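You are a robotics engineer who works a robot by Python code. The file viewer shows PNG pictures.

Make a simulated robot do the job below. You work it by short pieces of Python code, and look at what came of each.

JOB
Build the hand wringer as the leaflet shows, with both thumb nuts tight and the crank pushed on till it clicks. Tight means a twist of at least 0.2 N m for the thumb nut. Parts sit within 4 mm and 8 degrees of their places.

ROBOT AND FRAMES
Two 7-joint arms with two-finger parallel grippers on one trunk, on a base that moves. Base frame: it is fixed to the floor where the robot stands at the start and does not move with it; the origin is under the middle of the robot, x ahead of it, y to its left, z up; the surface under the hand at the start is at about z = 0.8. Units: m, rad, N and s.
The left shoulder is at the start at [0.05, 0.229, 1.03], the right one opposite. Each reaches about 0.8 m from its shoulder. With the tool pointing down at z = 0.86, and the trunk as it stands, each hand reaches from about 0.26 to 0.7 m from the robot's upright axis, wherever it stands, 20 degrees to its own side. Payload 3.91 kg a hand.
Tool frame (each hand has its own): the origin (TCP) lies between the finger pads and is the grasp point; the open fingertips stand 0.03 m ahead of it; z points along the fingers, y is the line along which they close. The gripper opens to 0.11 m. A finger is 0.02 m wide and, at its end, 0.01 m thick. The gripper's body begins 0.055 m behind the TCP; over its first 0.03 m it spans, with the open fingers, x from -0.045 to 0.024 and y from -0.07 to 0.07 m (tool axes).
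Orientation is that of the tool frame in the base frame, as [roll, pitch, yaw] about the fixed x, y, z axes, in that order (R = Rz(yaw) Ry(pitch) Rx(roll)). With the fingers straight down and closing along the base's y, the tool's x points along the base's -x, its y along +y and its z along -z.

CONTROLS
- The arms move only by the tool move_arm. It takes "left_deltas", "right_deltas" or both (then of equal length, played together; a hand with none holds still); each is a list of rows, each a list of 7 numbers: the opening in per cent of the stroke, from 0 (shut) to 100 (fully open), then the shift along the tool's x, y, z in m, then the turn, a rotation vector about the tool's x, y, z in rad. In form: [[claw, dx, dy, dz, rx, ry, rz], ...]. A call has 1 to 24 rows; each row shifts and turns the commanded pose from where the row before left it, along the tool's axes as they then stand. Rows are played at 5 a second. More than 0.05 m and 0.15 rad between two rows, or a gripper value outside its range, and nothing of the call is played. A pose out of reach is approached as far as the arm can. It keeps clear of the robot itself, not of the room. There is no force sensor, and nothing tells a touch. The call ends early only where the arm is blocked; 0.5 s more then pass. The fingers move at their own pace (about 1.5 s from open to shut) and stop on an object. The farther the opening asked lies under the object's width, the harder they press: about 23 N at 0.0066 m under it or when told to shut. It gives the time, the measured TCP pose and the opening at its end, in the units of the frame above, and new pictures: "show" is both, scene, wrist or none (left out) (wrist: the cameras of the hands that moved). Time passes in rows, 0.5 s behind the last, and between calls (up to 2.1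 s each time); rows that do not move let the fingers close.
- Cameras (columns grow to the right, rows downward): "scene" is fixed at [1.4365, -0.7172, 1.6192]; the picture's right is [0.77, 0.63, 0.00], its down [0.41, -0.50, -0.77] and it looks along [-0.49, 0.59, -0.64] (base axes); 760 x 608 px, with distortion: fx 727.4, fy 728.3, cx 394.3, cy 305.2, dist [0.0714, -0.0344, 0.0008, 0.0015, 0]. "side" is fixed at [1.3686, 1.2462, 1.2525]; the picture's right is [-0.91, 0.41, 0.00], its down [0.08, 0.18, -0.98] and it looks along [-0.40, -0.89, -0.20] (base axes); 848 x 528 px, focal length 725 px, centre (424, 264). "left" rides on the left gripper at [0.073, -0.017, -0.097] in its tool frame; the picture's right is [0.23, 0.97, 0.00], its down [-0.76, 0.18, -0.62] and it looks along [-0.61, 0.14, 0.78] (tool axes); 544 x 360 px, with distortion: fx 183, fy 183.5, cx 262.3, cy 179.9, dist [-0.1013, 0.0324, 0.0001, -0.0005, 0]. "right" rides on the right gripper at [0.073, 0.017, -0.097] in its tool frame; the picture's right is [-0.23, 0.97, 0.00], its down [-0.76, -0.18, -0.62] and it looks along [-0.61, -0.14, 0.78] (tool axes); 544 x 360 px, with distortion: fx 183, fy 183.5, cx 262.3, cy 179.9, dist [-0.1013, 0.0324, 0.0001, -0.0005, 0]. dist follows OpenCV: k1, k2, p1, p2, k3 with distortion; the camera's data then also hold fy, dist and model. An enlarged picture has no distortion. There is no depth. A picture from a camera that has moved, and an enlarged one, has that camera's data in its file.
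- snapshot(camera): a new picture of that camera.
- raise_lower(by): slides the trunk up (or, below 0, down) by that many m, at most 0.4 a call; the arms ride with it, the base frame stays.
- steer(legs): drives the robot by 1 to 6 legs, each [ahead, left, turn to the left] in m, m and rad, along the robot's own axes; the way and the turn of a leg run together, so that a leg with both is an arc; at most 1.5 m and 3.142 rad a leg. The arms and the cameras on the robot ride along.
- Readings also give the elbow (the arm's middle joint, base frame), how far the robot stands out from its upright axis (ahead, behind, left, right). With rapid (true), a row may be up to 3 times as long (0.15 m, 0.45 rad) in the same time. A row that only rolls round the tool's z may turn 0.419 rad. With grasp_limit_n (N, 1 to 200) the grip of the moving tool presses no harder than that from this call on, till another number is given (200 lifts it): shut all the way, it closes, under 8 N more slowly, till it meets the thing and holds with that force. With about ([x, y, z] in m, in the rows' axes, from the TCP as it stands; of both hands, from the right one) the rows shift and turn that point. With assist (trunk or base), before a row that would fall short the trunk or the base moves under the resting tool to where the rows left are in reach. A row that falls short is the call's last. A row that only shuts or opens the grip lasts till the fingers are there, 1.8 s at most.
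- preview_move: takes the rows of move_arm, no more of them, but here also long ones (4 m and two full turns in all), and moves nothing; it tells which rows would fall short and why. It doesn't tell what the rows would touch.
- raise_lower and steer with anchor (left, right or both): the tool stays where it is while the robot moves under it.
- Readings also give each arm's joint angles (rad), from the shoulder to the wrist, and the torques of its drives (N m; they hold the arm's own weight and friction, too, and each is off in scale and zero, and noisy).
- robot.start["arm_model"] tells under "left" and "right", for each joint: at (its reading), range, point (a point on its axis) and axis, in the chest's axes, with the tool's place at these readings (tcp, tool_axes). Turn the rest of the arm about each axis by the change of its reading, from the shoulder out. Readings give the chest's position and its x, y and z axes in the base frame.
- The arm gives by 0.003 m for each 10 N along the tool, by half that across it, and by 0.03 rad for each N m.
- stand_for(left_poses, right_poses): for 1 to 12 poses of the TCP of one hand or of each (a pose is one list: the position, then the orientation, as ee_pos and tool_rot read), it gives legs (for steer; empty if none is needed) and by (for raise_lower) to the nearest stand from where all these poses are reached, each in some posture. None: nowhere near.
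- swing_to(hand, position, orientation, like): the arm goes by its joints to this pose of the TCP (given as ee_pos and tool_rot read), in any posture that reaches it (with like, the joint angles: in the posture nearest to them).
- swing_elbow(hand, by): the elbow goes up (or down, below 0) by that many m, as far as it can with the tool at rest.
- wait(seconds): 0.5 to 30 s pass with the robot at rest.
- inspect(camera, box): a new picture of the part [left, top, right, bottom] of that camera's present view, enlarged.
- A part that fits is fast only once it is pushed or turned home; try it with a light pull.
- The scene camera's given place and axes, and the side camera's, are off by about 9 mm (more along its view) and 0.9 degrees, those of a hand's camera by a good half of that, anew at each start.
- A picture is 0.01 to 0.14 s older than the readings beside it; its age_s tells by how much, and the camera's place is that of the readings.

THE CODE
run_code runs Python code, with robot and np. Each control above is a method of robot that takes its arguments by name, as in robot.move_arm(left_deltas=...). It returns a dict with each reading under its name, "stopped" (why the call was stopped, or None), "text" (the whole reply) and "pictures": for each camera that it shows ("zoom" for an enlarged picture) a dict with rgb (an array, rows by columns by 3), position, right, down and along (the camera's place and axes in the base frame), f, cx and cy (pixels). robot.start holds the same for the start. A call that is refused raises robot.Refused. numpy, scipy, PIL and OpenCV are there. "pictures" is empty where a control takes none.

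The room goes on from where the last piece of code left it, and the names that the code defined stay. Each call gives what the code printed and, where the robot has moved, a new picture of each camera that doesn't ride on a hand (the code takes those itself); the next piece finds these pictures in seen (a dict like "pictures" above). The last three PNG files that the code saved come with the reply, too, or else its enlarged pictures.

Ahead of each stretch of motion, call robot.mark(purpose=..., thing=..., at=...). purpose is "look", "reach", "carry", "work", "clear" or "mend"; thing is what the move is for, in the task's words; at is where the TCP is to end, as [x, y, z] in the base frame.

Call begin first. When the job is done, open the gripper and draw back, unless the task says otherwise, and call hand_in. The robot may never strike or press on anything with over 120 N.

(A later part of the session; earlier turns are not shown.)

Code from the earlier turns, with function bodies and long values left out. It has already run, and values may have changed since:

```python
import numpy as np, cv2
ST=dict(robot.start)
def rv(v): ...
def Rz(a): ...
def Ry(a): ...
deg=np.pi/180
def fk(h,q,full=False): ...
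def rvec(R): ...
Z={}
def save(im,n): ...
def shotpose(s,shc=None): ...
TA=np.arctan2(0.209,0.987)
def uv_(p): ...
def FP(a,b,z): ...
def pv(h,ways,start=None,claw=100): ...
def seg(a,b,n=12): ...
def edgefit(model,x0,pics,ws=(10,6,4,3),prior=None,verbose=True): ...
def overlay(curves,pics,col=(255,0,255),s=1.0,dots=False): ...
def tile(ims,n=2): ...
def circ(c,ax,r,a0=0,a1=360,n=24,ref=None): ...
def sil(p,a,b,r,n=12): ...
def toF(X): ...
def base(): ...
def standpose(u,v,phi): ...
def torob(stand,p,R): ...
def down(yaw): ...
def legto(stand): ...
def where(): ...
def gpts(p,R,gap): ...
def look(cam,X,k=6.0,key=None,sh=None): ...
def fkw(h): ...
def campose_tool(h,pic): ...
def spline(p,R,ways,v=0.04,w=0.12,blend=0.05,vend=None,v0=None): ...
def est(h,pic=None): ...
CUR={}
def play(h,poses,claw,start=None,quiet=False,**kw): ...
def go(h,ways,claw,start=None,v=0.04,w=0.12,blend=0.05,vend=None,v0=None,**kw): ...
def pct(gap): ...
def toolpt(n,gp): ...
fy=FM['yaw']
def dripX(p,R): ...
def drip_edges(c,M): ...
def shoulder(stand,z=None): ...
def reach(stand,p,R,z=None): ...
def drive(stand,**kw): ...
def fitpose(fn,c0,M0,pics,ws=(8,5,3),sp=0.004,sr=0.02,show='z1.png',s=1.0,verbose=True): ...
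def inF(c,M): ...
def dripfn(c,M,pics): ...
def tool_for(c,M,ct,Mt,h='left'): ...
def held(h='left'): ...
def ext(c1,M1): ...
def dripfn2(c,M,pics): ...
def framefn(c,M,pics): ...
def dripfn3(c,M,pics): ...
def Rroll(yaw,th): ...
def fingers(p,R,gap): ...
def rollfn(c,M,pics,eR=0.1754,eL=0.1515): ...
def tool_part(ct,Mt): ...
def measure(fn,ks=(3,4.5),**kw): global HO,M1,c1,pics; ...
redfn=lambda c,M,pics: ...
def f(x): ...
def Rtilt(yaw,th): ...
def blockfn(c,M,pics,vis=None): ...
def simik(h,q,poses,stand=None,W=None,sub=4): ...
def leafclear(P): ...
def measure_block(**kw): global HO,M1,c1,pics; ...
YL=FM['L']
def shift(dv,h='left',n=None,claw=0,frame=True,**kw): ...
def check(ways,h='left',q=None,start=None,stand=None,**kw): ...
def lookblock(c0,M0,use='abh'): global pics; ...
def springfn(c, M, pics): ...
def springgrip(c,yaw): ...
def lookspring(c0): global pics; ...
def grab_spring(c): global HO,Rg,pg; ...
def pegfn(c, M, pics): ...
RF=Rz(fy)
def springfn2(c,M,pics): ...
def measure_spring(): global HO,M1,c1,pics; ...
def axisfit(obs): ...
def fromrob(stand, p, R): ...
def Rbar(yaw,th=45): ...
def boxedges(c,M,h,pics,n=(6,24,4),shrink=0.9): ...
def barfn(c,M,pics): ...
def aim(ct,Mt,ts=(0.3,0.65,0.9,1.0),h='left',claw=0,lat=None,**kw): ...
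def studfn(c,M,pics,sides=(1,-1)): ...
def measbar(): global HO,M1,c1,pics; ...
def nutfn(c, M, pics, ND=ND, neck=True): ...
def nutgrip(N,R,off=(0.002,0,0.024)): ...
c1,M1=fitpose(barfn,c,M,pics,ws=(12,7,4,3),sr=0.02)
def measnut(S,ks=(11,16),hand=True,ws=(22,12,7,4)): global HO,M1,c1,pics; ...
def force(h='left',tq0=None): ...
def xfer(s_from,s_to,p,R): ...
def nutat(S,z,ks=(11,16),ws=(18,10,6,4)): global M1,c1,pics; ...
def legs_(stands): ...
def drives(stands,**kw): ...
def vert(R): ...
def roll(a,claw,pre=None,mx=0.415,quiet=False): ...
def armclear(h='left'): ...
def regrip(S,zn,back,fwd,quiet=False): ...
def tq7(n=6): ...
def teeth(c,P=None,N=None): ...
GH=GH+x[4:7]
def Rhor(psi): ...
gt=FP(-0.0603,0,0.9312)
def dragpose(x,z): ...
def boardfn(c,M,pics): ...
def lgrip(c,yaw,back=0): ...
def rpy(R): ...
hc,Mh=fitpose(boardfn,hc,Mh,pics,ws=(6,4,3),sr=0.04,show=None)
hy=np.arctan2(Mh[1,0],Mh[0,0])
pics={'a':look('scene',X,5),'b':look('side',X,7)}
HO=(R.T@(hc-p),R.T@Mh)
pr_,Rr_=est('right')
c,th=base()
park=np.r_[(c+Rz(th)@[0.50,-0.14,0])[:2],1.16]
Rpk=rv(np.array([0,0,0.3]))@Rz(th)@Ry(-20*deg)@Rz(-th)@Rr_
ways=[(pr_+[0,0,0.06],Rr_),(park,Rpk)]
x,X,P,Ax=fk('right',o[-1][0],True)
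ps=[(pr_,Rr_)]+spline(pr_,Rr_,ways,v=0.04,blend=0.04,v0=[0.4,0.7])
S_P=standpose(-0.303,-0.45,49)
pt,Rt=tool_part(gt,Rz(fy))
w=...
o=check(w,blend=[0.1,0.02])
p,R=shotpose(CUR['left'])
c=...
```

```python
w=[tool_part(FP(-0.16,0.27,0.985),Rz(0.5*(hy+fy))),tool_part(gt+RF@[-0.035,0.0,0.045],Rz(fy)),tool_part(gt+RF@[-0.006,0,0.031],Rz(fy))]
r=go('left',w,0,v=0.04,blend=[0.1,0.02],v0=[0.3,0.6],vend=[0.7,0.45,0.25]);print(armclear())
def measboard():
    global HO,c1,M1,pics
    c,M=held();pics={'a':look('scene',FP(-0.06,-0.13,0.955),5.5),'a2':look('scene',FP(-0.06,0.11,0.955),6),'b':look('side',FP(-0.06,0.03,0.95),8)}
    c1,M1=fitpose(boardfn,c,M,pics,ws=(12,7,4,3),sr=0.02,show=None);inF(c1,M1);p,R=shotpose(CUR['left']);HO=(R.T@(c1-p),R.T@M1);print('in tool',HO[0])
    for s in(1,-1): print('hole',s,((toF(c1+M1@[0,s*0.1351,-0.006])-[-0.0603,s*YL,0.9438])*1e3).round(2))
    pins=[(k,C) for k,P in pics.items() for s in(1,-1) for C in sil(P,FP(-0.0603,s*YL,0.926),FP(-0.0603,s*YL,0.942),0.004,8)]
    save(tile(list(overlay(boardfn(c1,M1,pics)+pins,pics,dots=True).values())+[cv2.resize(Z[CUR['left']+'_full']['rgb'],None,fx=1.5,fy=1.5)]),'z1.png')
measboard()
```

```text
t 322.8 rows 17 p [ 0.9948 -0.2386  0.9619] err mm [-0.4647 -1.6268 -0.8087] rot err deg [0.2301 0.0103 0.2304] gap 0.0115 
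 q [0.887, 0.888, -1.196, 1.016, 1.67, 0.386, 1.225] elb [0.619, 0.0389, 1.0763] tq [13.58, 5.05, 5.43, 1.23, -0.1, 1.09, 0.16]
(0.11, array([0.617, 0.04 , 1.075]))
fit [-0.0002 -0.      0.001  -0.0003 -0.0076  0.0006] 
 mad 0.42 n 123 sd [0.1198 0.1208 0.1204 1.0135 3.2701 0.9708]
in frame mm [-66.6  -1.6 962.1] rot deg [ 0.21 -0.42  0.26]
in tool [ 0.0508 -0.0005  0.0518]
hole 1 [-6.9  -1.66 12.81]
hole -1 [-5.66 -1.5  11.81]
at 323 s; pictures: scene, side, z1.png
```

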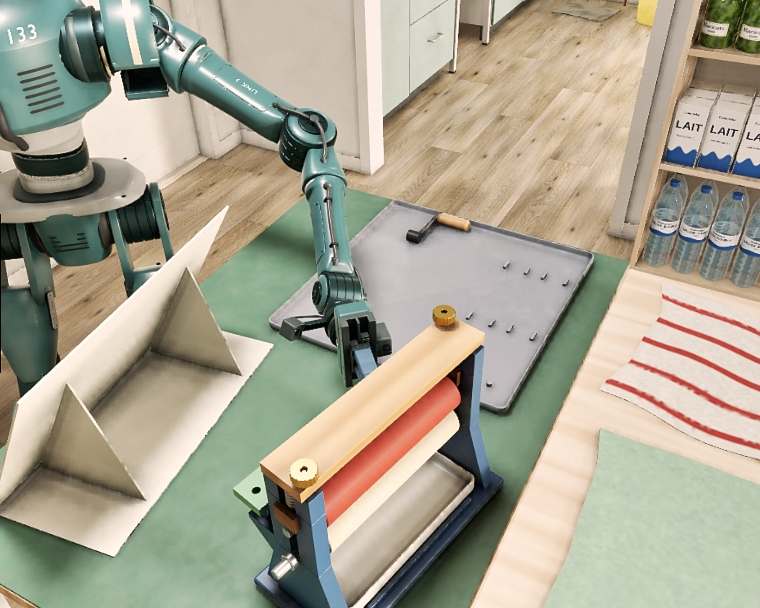

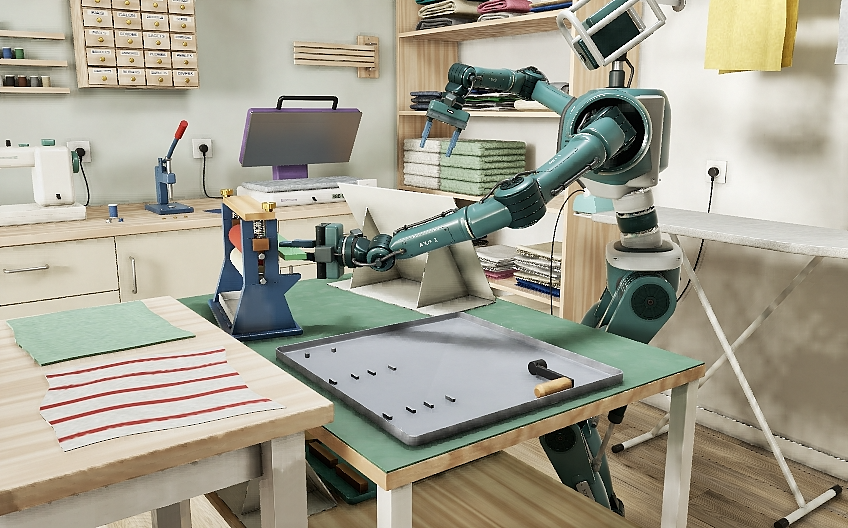

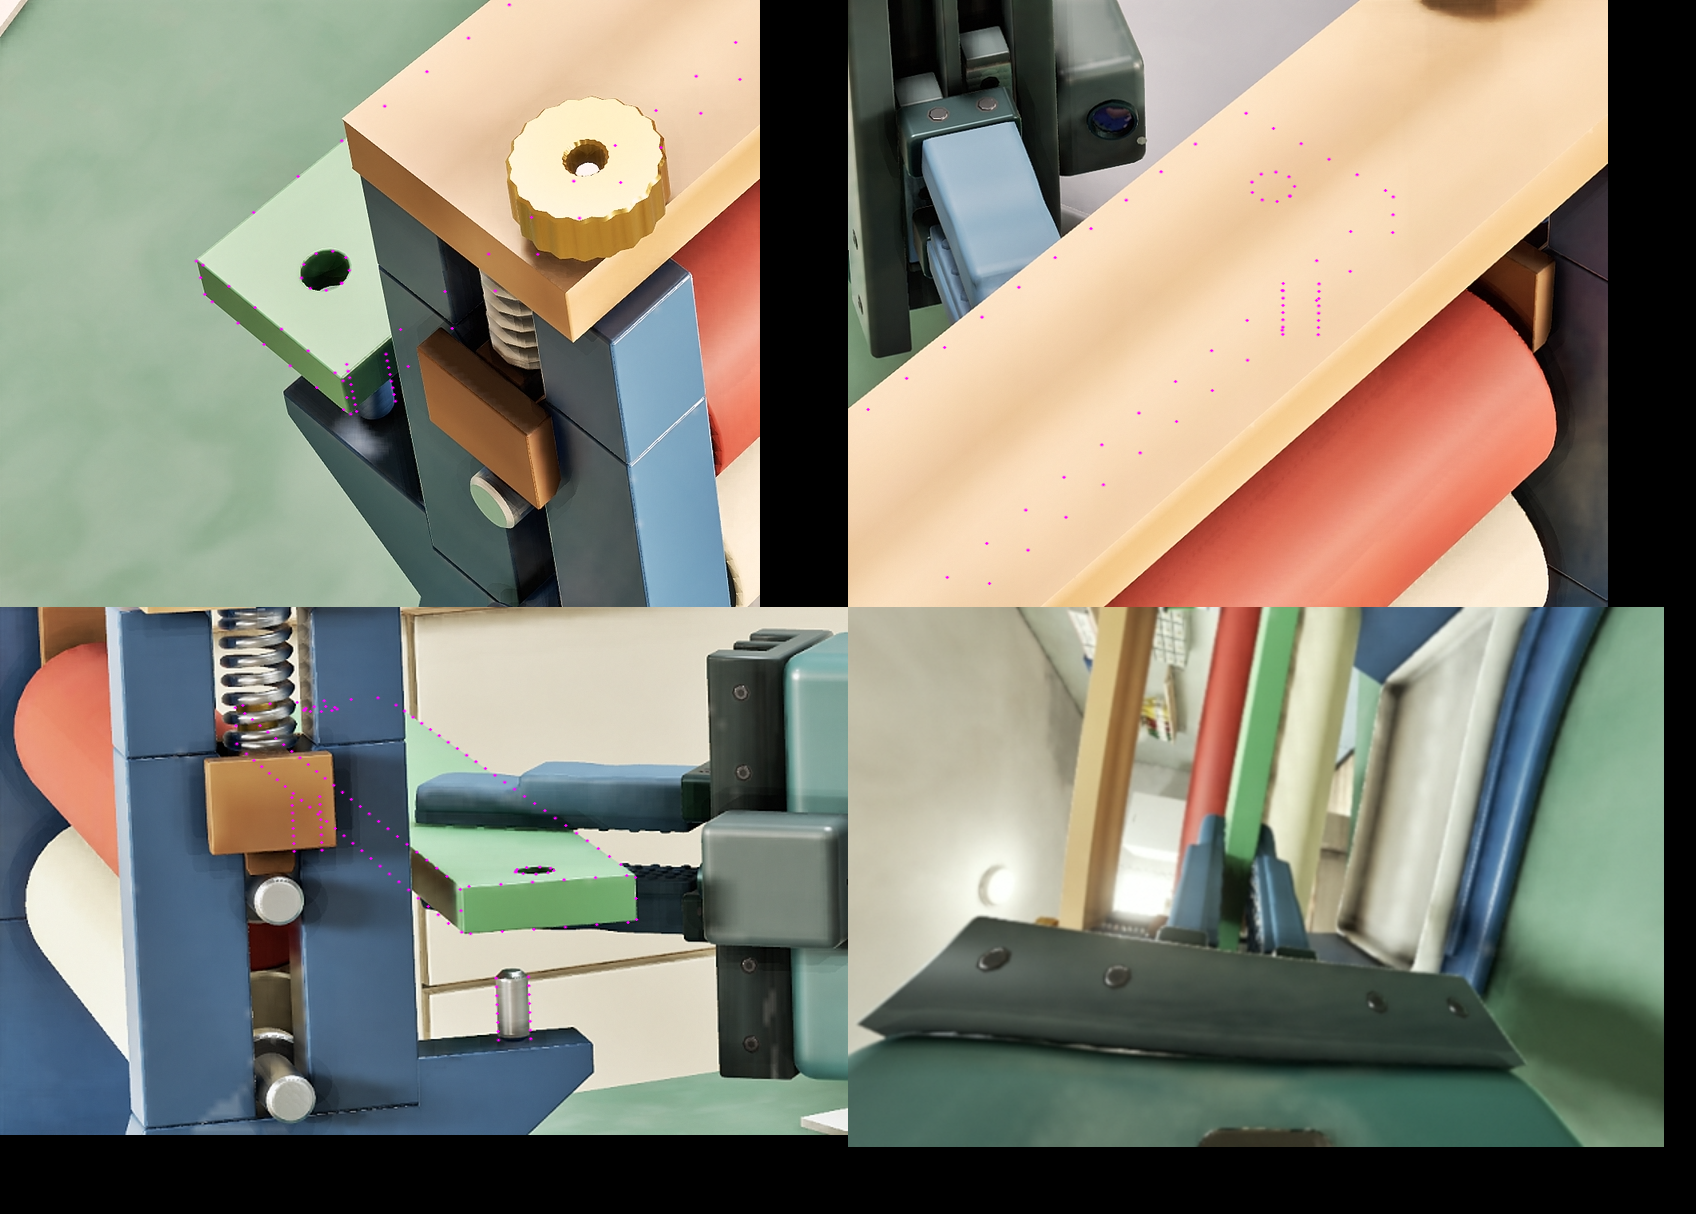

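```python
OCC=[(np.array([-0.031,-0.152,1.04]),np.array([0.031,0.152,1.058])),(np.array([-0.0355,YL-0.011,0.82]),np.array([0.0355,YL+0.011,1.042])),(np.array([-0.0355,-YL-0.011,0.82]),np.array([0.0355,-YL+0.011,1.042])),(np.array([-0.022,-0.125,0.897]),np.array([0.022,0.125,0.992]))]
def visible(P,X):
    o=toF(P['position']);Y=np.array([toF(x) for x in X]);d=Y-o;ok=np.ones(len(X),bool)
    for lo,hi in OCC:
        t1=(lo-o)/d;t2=(hi-o)/d;tn=np.minimum(t1,t2).max(1);tf=np.maximum(t1,t2).min(1);ok&=~((tn<tf)&(tn<0.999))
    return ok
def visfn(fn,c,M,pics):
    base_=fn(c,M,pics);masks=[visible(pics[k],C) for k,C in base_]
    def f(c_,M_,pics_):
        return [(k,C[m]) for (k,C),m in zip(fn_fixed(c_,M_),masks) if m.sum()>=2]
    loc=[(k,(C-c)@M) for k,C in base_]
    def fn_fixed(c_,M_): return [(k,L@M_.T+c_) for k,L in loc]
    return f
def boardfn2(c,M,pics):
    o=boxedges(c,M,GH,pics,n=(12,80,4),shrink=0.97)
    for k,P in pics.items():
        if (M.T@(P['position']-c))[2]>0.05:
            for s in(1,-1): o.append((k,circ(c+M@[0,s*0.1351,0.006],M[:,2],0.0048,n=16)))
    return o
def measboard(c=None,M=None):
    global HO,c1,M1,pics
    hold=c is None
    if hold: c,M=held()
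    pics={'a':look('scene',FP(-0.06,-0.135,c[2]-0.005),7.5),'b':look('side',FP(-0.06,0.08,c[2]-0.005),10)}
    f=visfn(boardfn2,c,M,pics)
    c1,M1=fitpose(f,c,M,pics,ws=(14,8,5,3),sr=0.01,show=None);inF(c1,M1)
    if hold: p,R=shotpose(CUR['left']);HO=(R.T@(c1-p),R.T@M1);print('in tool',HO[0])
    for s in(1,-1): print('hole',s,((toF(c1+M1@[0,s*0.1351,-0.006])-[-0.0603,s*YL,0.9438])*1e3).round(2))
    pins=[(k,C) for k,P in pics.items() for s in(1,-1) for C in sil(P,FP(-0.0603,s*YL,0.926),FP(-0.0603,s*YL,0.942),0.004,8)]
    save(tile(list(overlay(f(c1,M1,pics)+pins,pics,dots=True).values())),'z1.png')
measboard()
r=aim(FP(-0.0606,-0.0002,0.9438+0.006+0.003),Rz(fy))
measboard()
```

```text
fit [-0.0001  0.     -0.      0.0004 -0.001   0.0007] 
 mad 0.27 n 196 sd [0.0956 0.1021 0.107  0.8887 1.9341 0.7392]
in frame mm [-66.7  -1.6 962.1] rot deg [ 0.24 -0.48  0.3 ]
in tool [ 0.0508 -0.0005  0.0518]
hole 1 [-7.04 -1.65 12.86]
hole -1 [-5.62 -1.49 11.74]
t 323.8 rows 4 p [ 1.0017 -0.2371  0.9526] err mm [0.4304 0.1846 0.2184] rot err deg [ 0.017  -0.0068 -0.216 ] gap 0.0115 
 q [0.913, 0.855, -1.243, 0.929, 1.541, 0.396, 1.388] elb [0.6208, 0.0309, 1.076] tq [14.15, 4.77, 5.14, 0.73, 0.1, 1.16, 0.06]
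fit [ 0.0006  0.0001 -0.0005  0.0014  0.0019 -0.0009] 
 mad 0.29 n 165 sd [0.1237 0.1343 0.1498 1.2287 2.6949 1.0085]
in frame mm [-59.9   0.  952.5] rot deg [ 0.1   0.1  -0.27]
in tool [ 0.0504 -0.      0.0522]
hole 1 [ 1.05 -0.04  2.94]
hole -1 [-0.21  0.12  2.48]
at 324 s; pictures: scene, side, z1.png
```

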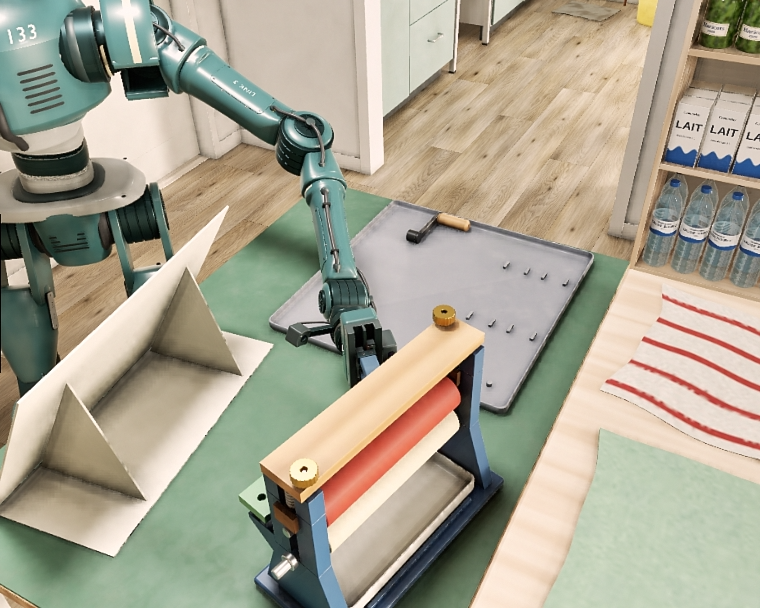

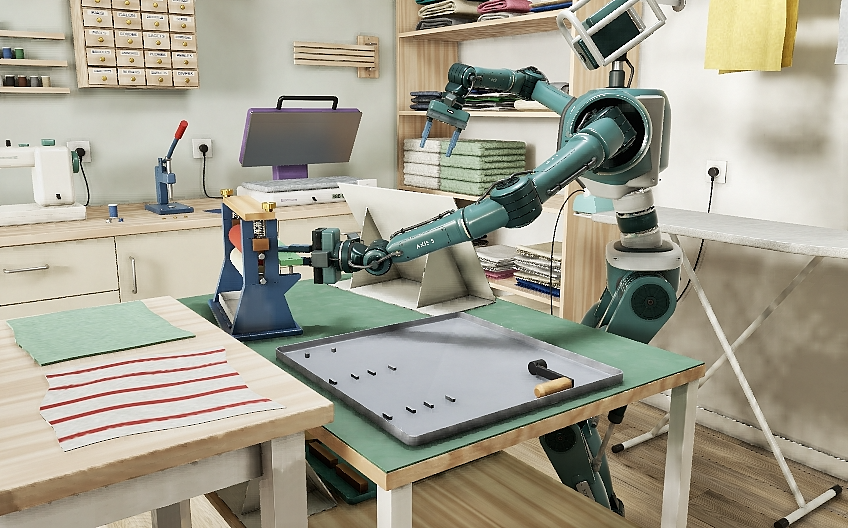

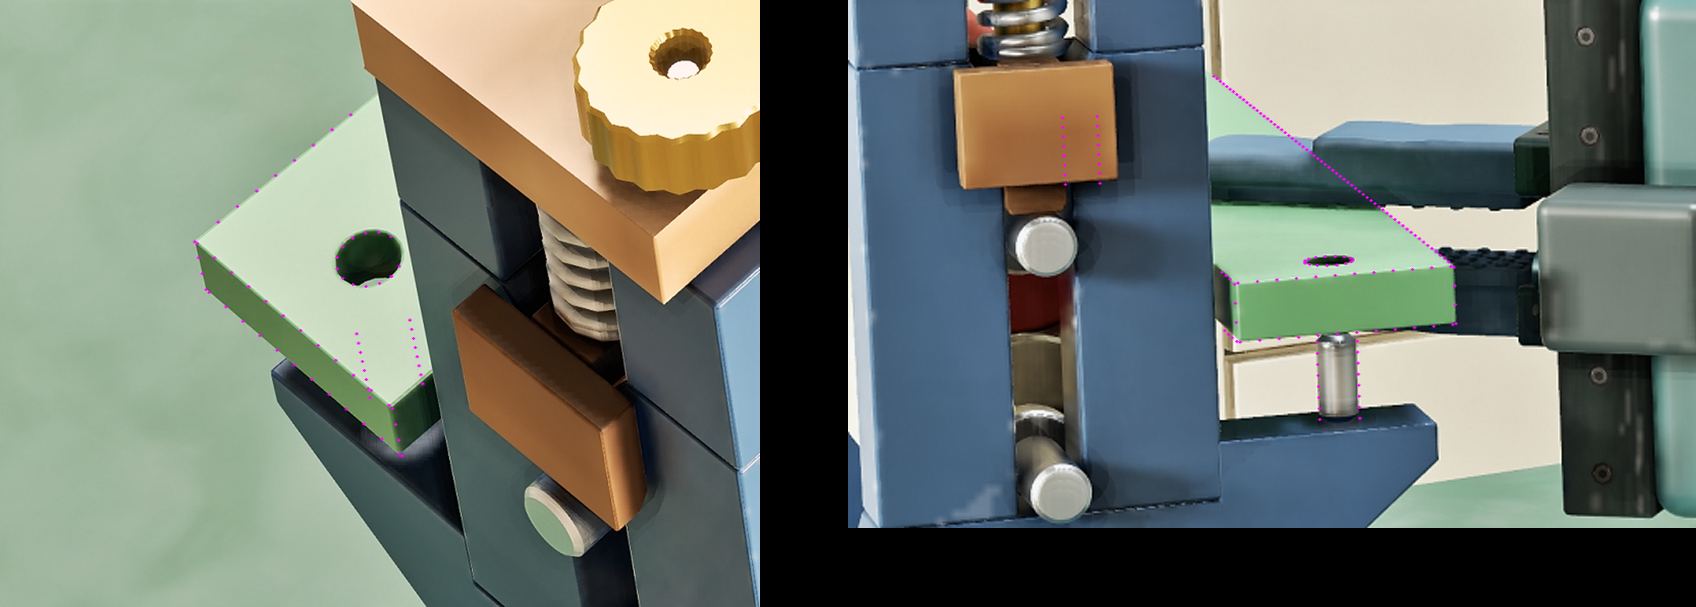

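```python
TQ0=np.array(ST['left_joint torques'])
r=aim(c1+RF@[-0.0003,0,-0.007],Rz(0.18*deg)@M1,ts=(0.3,0.7,1.0),lat=[0.8,1,1])
measboard();print('F',force('left',TQ0))
hz=[toF(c1+M1@[0,s*0.1351,-0.006])[2]-0.9438 for s in(1,-1)]
if max(hz)<-0.002:
    d=toF(c1)-[-0.0603,0,0.9312]
    r=shift([[-0.6*d[0],-0.6*d[1],-(d[2]+0.0003)*t] for t in(0.3,0.65,0.9,1.0)])
    measboard();print('F',force('left',TQ0))
```

```text
t 324.8 rows 3 p [ 1.0012 -0.2364  0.9457] err mm [0.0319 0.7335 0.0468] rot err deg [ 0.026  -0.0461 -0.1683] gap 0.0115 
 q [0.908, 0.846, -1.251, 0.908, 1.518, 0.414, 1.417] elb [0.6196, 0.0263, 1.0721] tq [13.03, 5.56, 5.46, 0.42, 0.12, 1.23, 0.07]
fit [ 0.0001 -0.     -0.0003 -0.0003  0.0011 -0.0007] 
 mad 0.32 n 164 sd [0.1213 0.1329 0.1502 1.2505 2.8063 0.9779]
in frame mm [-60.2   0.7 945.2] rot deg [ 0.11  0.12 -0.29]
in tool [0.0504 0.0003 0.0523]
hole 1 [ 0.74  0.64 -4.35]
hole -1 [-0.64  0.8  -4.85]
F [ 2.6396 -2.3905 -0.1274]
t 325.8 rows 4 p [ 1.001  -0.2374  0.9314] err mm [-0.1373 -0.5248 -0.0059] rot err deg [-0.1072 -0.0938  0.1859] gap 0.0115 
 q [0.899, 0.815, -1.269, 0.855, 1.48, 0.443, 1.464] elb [0.6186, 0.0164, 1.0659] tq [13.22, 4.78, 4.39, 1.0, -0.02, 1.0, 0.12]
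fit [-0.0003  0.0001  0.001  -0.0004  0.0035  0.0014] 
 mad 0.37 n 160 sd [0.1185 0.1334 0.1502 1.2678 3.3278 0.9481]
in frame mm [-60.5  -0.1 932.1] rot deg [-0.02  0.22 -0.03]
in tool [ 0.0505 -0.0007  0.052 ]
hole 1 [ -0.13  -0.2  -17.76]
hole -1 [ -0.27  -0.04 -17.67]
F [ 3.1025 -1.1683  0.2965]
at 326 s; pictures: scene, side, z1.png
```

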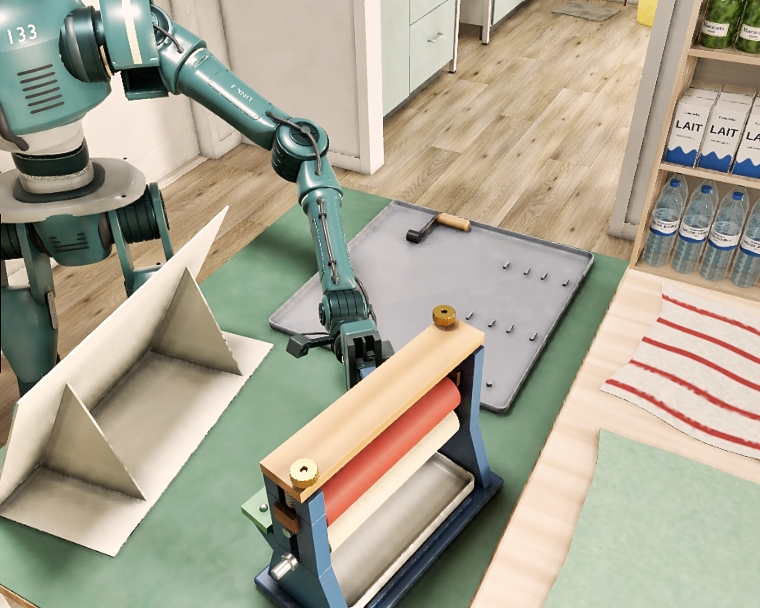

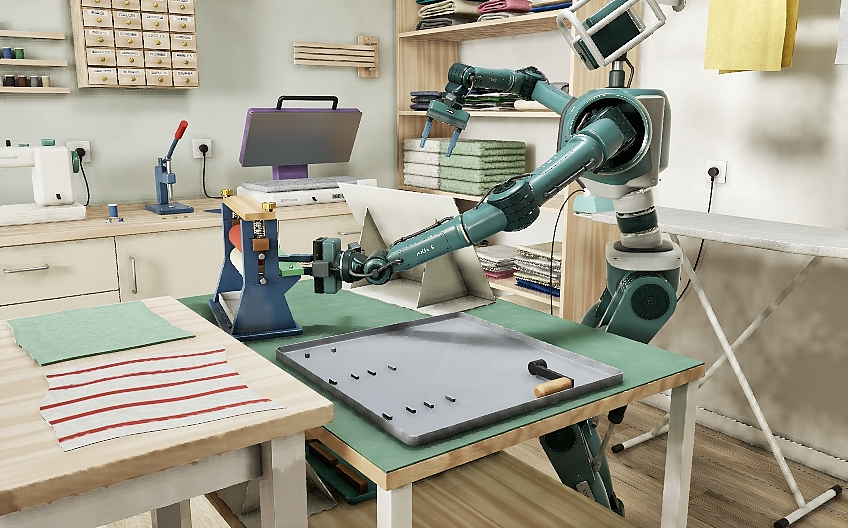

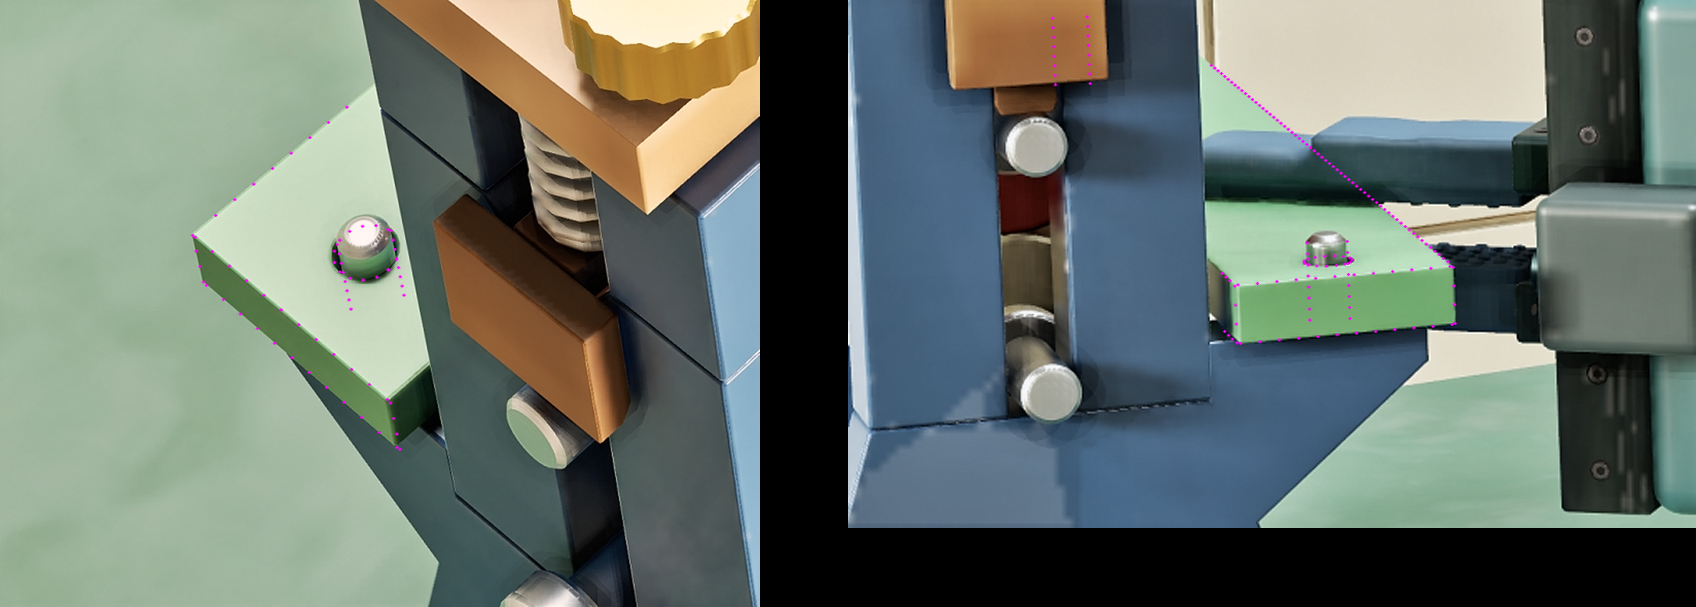

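```python
X=np.array([0.712,0.28,0.815])
pics={'a':look('scene',X,8),'b':look('side',X,8),'c':look('scene',FP(0,-0.162,0.92),12),'d':look('side',FP(0,-0.162,0.90),8)}
save(tile([p['rgb'] for p in pics.values()]),'z1.png')
print([k for k in Z if not k.startswith(('l_','r_','tmp'))][:80])
```

```text
['s1', 's2', 's3', 'd1', 'd2', 'd3', 's4', 's5', 'd4', 'd5', 'r1a', 'l0a', 'l0b', 'rfa', 'rfb', 'lfa', 'lfb', 's_r0', 's_l0', 'd_r0', 'd_l0', 's_r1', 'd_r1', 'R0', 'L0', 'S0', 'D0', 'R1', 'sL1', 'dL1', 'dL2', 's6', 's7', 's8', 'd6', 'd7', 's9', 'sA', 'sB', 'dA', 'dB', 'l1_full', 'l1a', 'l1b', 'dS', 'l2_full', 's_l2', 'd_l2', 's_l3', 'd_l3', 'l3a', 'l3b']
at 326 s; pictures: z1.png
```

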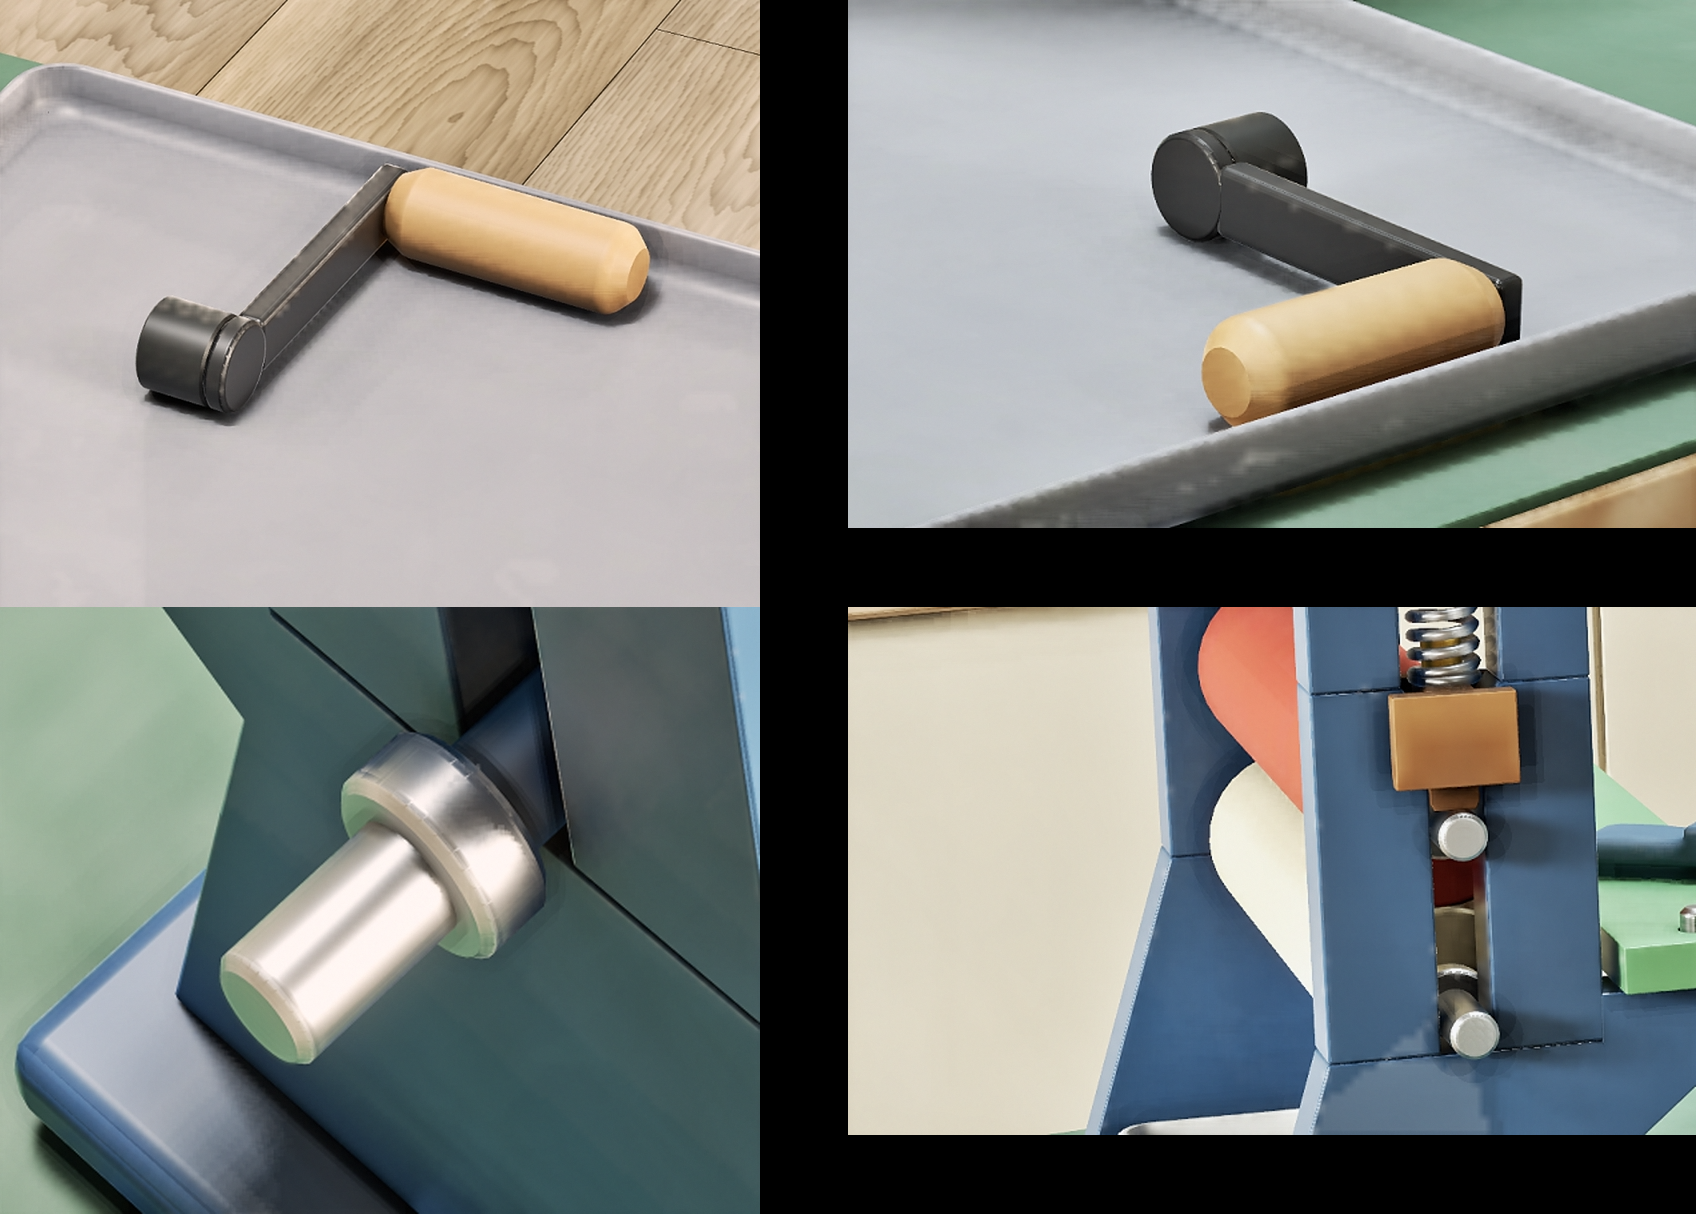

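```python
CK=dict(r=0.0115,L=0.022,d=0.0005,t=0.006,w=0.008,A=0.085,E=0.093,rk=0.011,Lk=0.07)
def crankfn(c,M,pics,K=None,parts='hak'):
    K=K or CK;o=[];s,a,n=M.T
    for k,P in pics.items():
        e=np.array(P['position'])-c;back=(e@s<0)
        if 'h' in parts:
            o+=[(k,C) for C in sil(P,c-s*0.001,c-s*0.013,K['r'],8)]
            if back:
                o.append((k,circ(c,s,K['r'],-75,75,12,e)));o.append((k,circ(c-s*K['L'],s,K['r']-0.0006,0,345,24,e)))
            else:
                o.append((k,circ(c,s,K['r']-0.0003,0,345,24,e)));o.append((k,circ(c-s*K['L'],s,K['r']-0.0003,-75,75,12,e)))
        if 'a' in parts:
            cc=c-s*(K['L']-K['d']-K['t']/2);ee=M.T@(np.array(P['position'])-cc);h0,h2=K['t']/2,K['w']
            for s1 in(1,-1):
                for s2 in(1,-1):
                    if s1*ee[0]>h0 or s2*ee[2]>h2: o.append((k,seg(cc+M@[s1*h0,0.018,s2*h2],cc+M@[s1*h0,0.062,s2*h2],14)))
        if 'k' in parts:
            b=c+a*K['A']-s*K['L']
            o+=[(k,C) for C in sil(P,b-s*0.008,b-s*(K['Lk']-0.008),K['rk'],14)]
            if back: o.append((k,circ(b-s*K['Lk'],s,K['rk']*0.6,0,345,12,e)))
    return o
cy=np.arctan2(0.235-0.235,1)+TA
Mc0=Rz(TA)@np.array([[-1,0,0],[0,1,0],[0,0,-1.]]);cc0=np.array([0.7042,0.2353,0.8152])+Mc0[:,0]*0.022
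pk={k:pics[k] for k in 'ab'}
keys=list(CK)
def m(x): return crankfn(cc0+x[:3],Mc0@rv(x[3:6]),pk,{k:CK[k]+x[6+i] for i,k in enumerate(keys)})
save(tile(overlay(m(np.zeros(15)),pk,dots=True).values()),'z2.png')
x=edgefit(m,np.zeros(15),pk,ws=(14,9,6,4,3),prior=lambda x:x/np.r_[[.003]*3,[.03]*3,[.002]*9])
save(tile(overlay(m(x),pk,dots=True).values()),'z1.png')
print({k:round(CK[k]+x[6+i],4) for i,k in enumerate(keys)})
```

```text
fit [-0.0024  0.0003  0.0005 -0.0001  0.0012  0.0277  0.0003  0.0026 -0.0001  0.0007 -0.0005 -0.     -0.      0.0009 -0.0016] 
 mad 0.31 n 266 sd [0.0888 0.0901 0.0673 1.646  2.0075 2.5677 0.0622 0.1273 0.1475 0.1071 0.0516 0.1771 2.     0.0473 0.2467]
{'r': np.float64(0.0118), 'L': np.float64(0.0246), 'd': np.float64(0.0004), 't': np.float64(0.0067), 'w': np.float64(0.0075), 'A': np.float64(0.085), 'E': np.float64(0.093), 'rk': np.float64(0.0119), 'Lk': np.float64(0.0684)}
at 326 s; pictures: z2.png, z1.png
```

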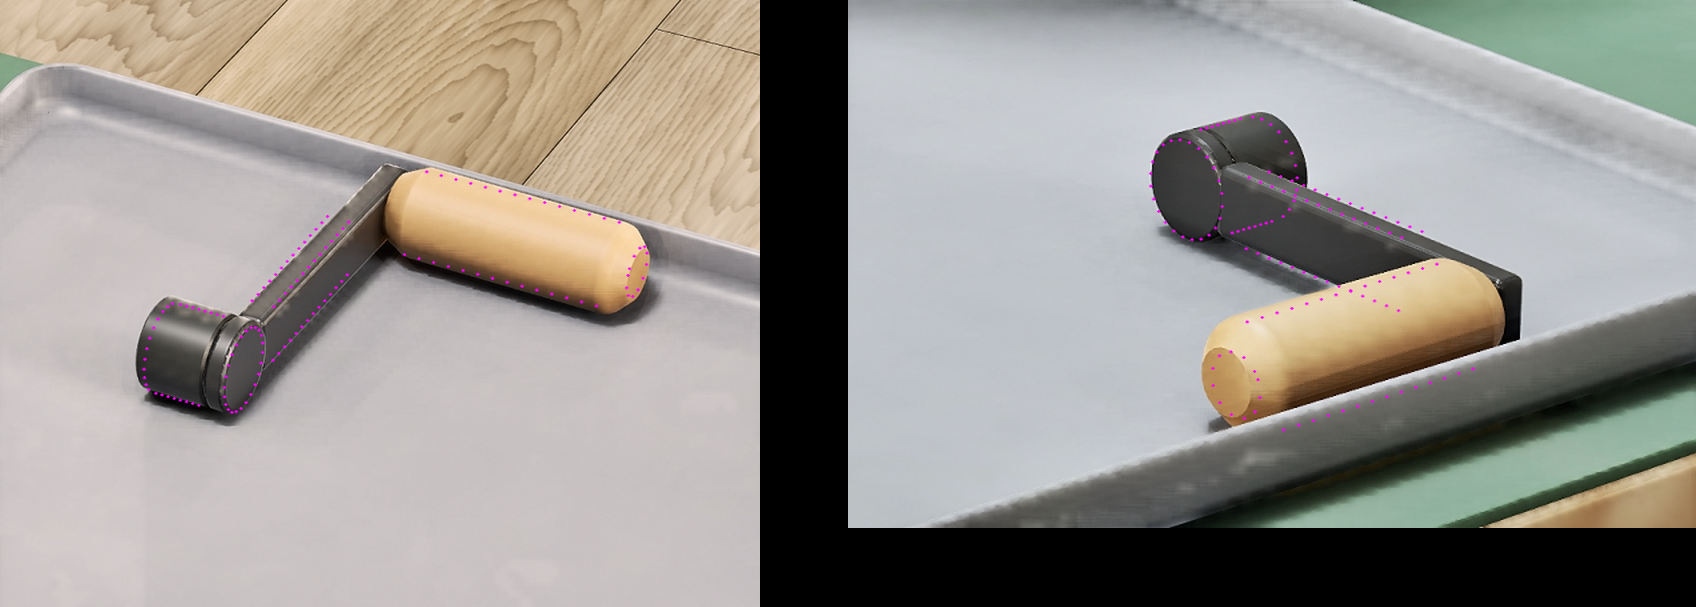

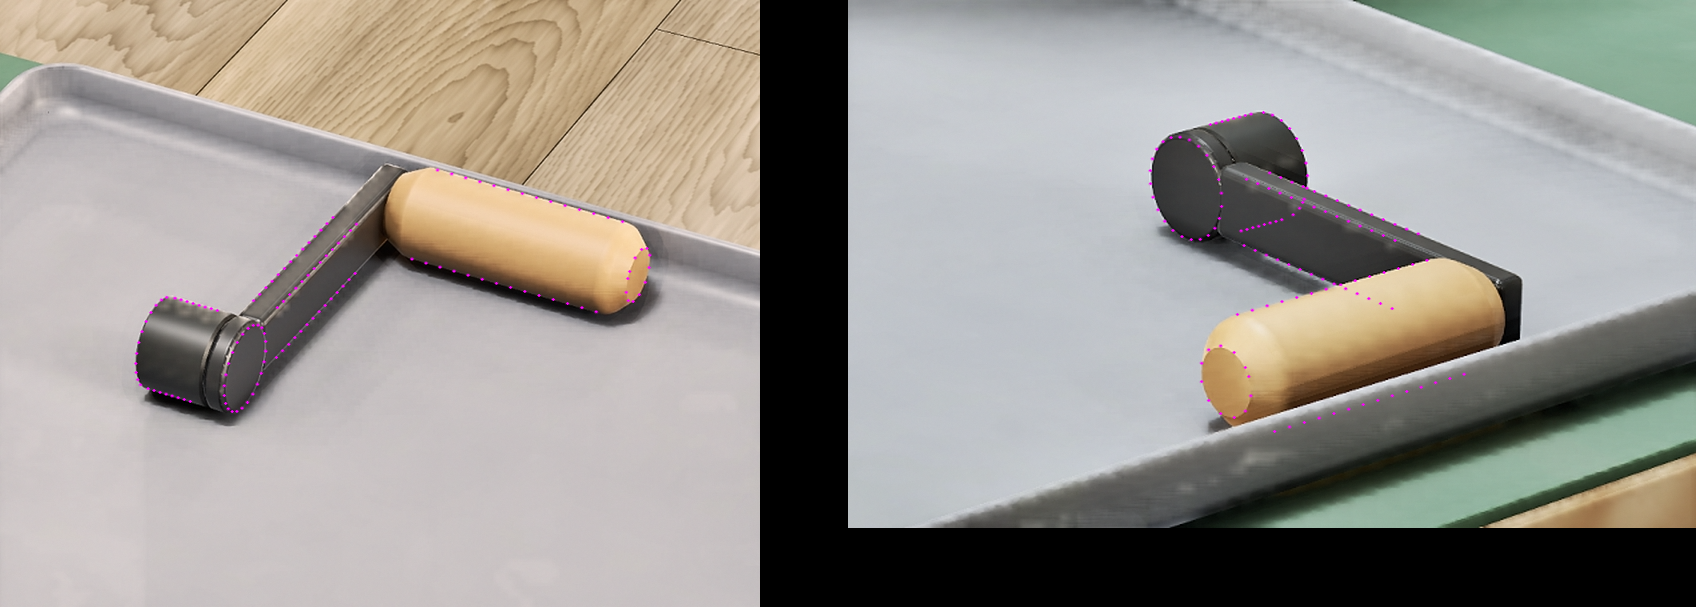

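```python
CK={k:float(CK[k]+x[6+i]) for i,k in enumerate(keys)};cc=cc0+x[:3];Mc=Mc0@rv(x[3:6]);print(cc,Mc.round(3))
SF=dict(x=0.0,z=0.9197,ye=-0.175,yc=-0.157,yc2=-0.149,r=0.006,rc=0.0115)
def shaftfn(S,pics):
    o=[];ey=RF[:,1]
    for k,P in pics.items():
        f=lambda y:FP(S['x'],y,S['z']);e=np.array(P['position'])-f(S['ye'])
        o+=[(k,C) for C in sil(P,f(S['ye']+0.002),f(S['yc']-0.001),S['r'],14)]
        o.append((k,circ(f(S['ye']),ey,S['r']-0.0008,0,345,20,e)))
        o+=[(k,C) for C in sil(P,f(S['yc']+0.0015),f(S['yc2']-0.0015),S['rc'],6)]
        o.append((k,circ(f(S['yc']+0.001),ey,S['rc'],-80,80,14,e)));o.append((k,circ(f(S['yc2']-0.001),ey,S['rc'],-70,70,14,e)))
    return o
ps_={'c':pics['c']};sk=['x','ye','yc','yc2','r','rc']
def m(x): return shaftfn({**SF,**{k:SF[k]+x[i] for i,k in enumerate(sk)}},ps_)
z0=overlay(m(np.zeros(6)),ps_,dots=True)['c']
x=edgefit(m,np.zeros(6),ps_,ws=(22,14,8,5,3),prior=lambda x:x/0.003)
save(tile([z0,overlay(m(x),ps_,dots=True)['c']]),'z1.png')
print({k:round(SF[k]+x[i],4) for i,k in enumerate(sk)})
```

```text
[0.6803 0.2311 0.8157] [[-0.984 -0.18  -0.001]
 [-0.18   0.984 -0.   ]
 [ 0.001  0.    -1.   ]]
fit [-0.0007 -0.0004 -0.0001 -0.0004 -0.     -0.0016] 
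 mad 0.34 n 94 sd [0.0197 0.039  0.0781 0.0395 0.0183 0.0608]
{'x': np.float64(-0.0007), 'ye': np.float64(-0.1754), 'yc': np.float64(-0.1571), 'yc2': np.float64(-0.1494), 'r': np.float64(0.006), 'rc': np.float64(0.0099)}
at 326 s; pictures: z1.png
```

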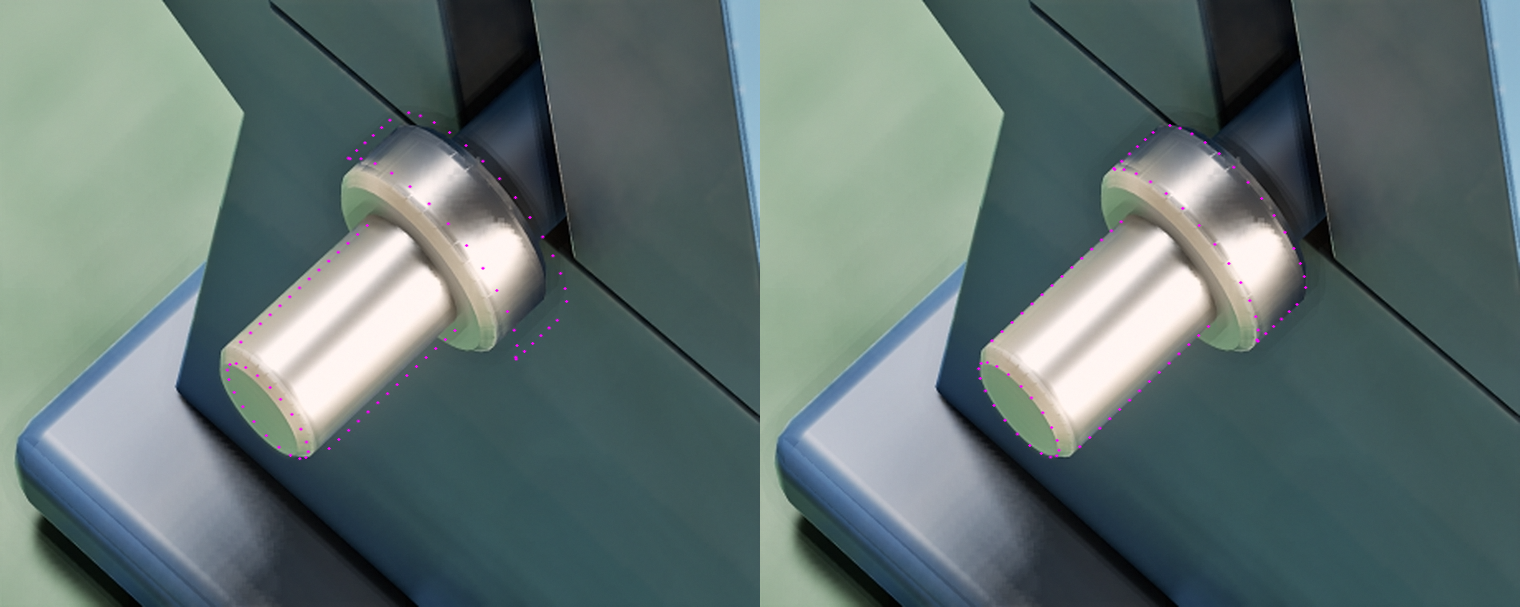

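```python
SF={**SF,**{k:SF[k]+x[i] for i,k in enumerate(sk)}}
TH=33*deg;LG=0.030
def cgrip(c,M,opt=2,th=TH):
    s,a,n=M.T;d=n*np.cos(th)+a*np.sin(th);xx=(a*np.cos(th)-n*np.sin(th))*(1 if opt==2 else -1);R=np.stack([xx,np.cross(d,xx),d],1)
    nn=0.0100-0.03*np.cos(th)-0.01*np.sin(th)
    return c-s*(CK['L']-CK['d']-CK['t']/2)+a*(LG+nn*np.tan(th))+n*nn,R
Mhang=RF@np.array([[0,0,-1],[1,0,0],[0,-1,0.]]);print(np.linalg.det(Mhang),Mhang.round(2))
def chub(y,dx=0,dz=0): return FP(SF['x']+dx,y,SF['z']+dz)
pc,Rc=cgrip(cc,Mc);print(pc,reach(base(),pc,Rc))
p,R=shotpose(CUR['left'])
w1=(p-0.075*R[:,2],R)
Rmid=R@rv(0.5*rvec(R.T@Rc))
ways=[w1,(np.array([0.84,-0.03,1.0]),Rmid),(pc+[0,-0.01,0.11],Rc),(pc+[0,0,0.03],Rc)]
o=check(ways,blend=[0.03,0.1,0.05]);qp=o[-1][0];print([a[0][5].round(2) for a in o[::4]])
print(rvec(Rc@R.T)/deg)
for S in [standpose(0.15,-1.31,20),standpose(0.25,-1.31,20),standpose(0.35,-1.31,20),standpose(0.25,-1.31,0),standpose(0.3,-1.31,-15)]:
    pt,Rt=cgrip(chub(-0.20),Mhang);hi=(pt+[0,0,0.25],Rt)
    pr,Rr=torob(S,*hi);print(uv_(S[0]),'reach',reach(S,pt,Rt),'pre uv',uv_(pr).round(2),'rot',np.linalg.norm(rvec(Rr@Rc.T))/deg)
    o=check([(pc+[0,0,0.12],Rc),(pr,Rr)],q=qp,start=ways[-1],blend=0.08)
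    o=check([(pt,Rt),cgrip(chub(-0.15),Mhang)],q=o[-1][0],start=hi,stand=S)
```

```text
1.0 [[ 0.02  0.   -1.  ]
 [ 1.    0.    0.02]
 [ 0.   -1.    0.  ]]
[0.6978 0.2512 0.8363] 0.466
leaf clear 0.115 ik err 0.0 limit margin [1.3  0.68 0.51 0.81 0.82 0.34 0.05] end q [ 1.43  1.79 -2.06  1.6  -2.03  1.34  2.38] elbow [0.486 0.232 1.2  ]
[np.float64(0.45), np.float64(0.45), np.float64(0.35), np.float64(0.4), np.float64(0.62), np.float64(0.9), np.float64(1.16), np.float64(1.38), np.float64(1.54), np.float64(1.63), np.float64(1.66), np.float64(1.62), np.float64(1.37)]
[ 120.9344    9.3496 -121.4918]
[ 0.15 -1.31] reach 0.468 pre uv [ 0.2  -0.32] rot 145.20088294408615
leaf clear 0.209 ik err 0.0029 limit margin [0.84 0.2  0.54 0.75 0.81 0.   0.64] end q [-0.31  2.36 -0.2   1.72 -0.71  2.01  0.07] elbow [0.546 0.082 1.403]
leaf clear 0.178 ik err 0.0074 limit margin [0.   0.21 2.37 0.78 2.04 0.02 2.88] end q [-1.15  2.22  0.04  1.4  -0.82  1.53 -0.05] elbow [ 1.084 -0.51   1.26 ]
[ 0.25 -1.31] reach 0.384 pre uv [ 0.11 -0.28] rot 145.20088294408615
leaf clear 0.199 ik err 0.0004 limit margin [1.3  0.29 0.54 0.4  0.81 0.   0.64] end q [ 0.15  2.28 -0.45  2.11 -0.76  2.01  0.28] elbow [0.481 0.155 1.398]
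leaf clear 0.187 ik err 0.0 limit margin [0.61 0.3  2.09 0.38 1.43 0.02 2.49] end q [-0.54  1.61 -0.16  1.8  -1.37  1.82  0.33] elbow [ 1.034 -0.405  1.198]
[ 0.35 -1.31] reach 0.308 pre uv [ 0.02 -0.23] rot 145.20088294408615
leaf clear 0.228 ik err 0.0001 limit margin [1.48 0.16 0.54 0.06 0.81 0.   0.64] end q [ 0.56  2.4  -0.76  2.45 -0.79  2.01  0.33] elbow [0.393 0.193 1.396]
leaf clear 0.279 ik err 0.0 limit margin [1.36 0.19 1.39 0.04 1.46 0.03 2.43] end q [ 0.21  1.79 -1.18  2.11 -1.4   1.52  0.39] elbow [ 1.108 -0.384  1.251]
[ 0.25 -1.31] reach 0.44 pre uv [ 0.14 -0.43] rot 158.88449017429025
leaf clear 0.145 ik err 0.0079 limit margin [0.59 0.12 0.54 0.61 0.81 0.   0.64] end q [-0.56  2.45  0.31  1.86 -0.66  2.01  0.25] elbow [0.577 0.024 1.398]
leaf clear 0.165 ik err 0.028 limit margin [0.   0.   2.23 0.64 2.03 0.02 2.74] end q [-1.15  2.57  0.17  1.57 -0.78  1.45  0.04] elbow [ 1.097 -0.481  1.29 ]
[ 0.3  -1.31] reach 0.449 pre uv [ 0.11 -0.5 ] rot 169.3830265405084
leaf clear 0.12 ik err 0.0845 limit margin [0.55 0.65 0.   0.55 0.81 0.   0.64] end q [ 2.41  0.5  -2.56  1.81 -0.65  2.01  0.23] elbow [ 0.587 -0.05   1.398]
leaf clear 0.155 ik err 0.0 limit margin [0.57 0.85 0.   0.68 1.84 0.02 2.69] end q [ 1.75  0.51 -2.57  1.52 -1.02  1.66  0.19] elbow [ 1.059 -0.442  1.234]
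at 326 s; pictures: none, as the robot has not moved
```

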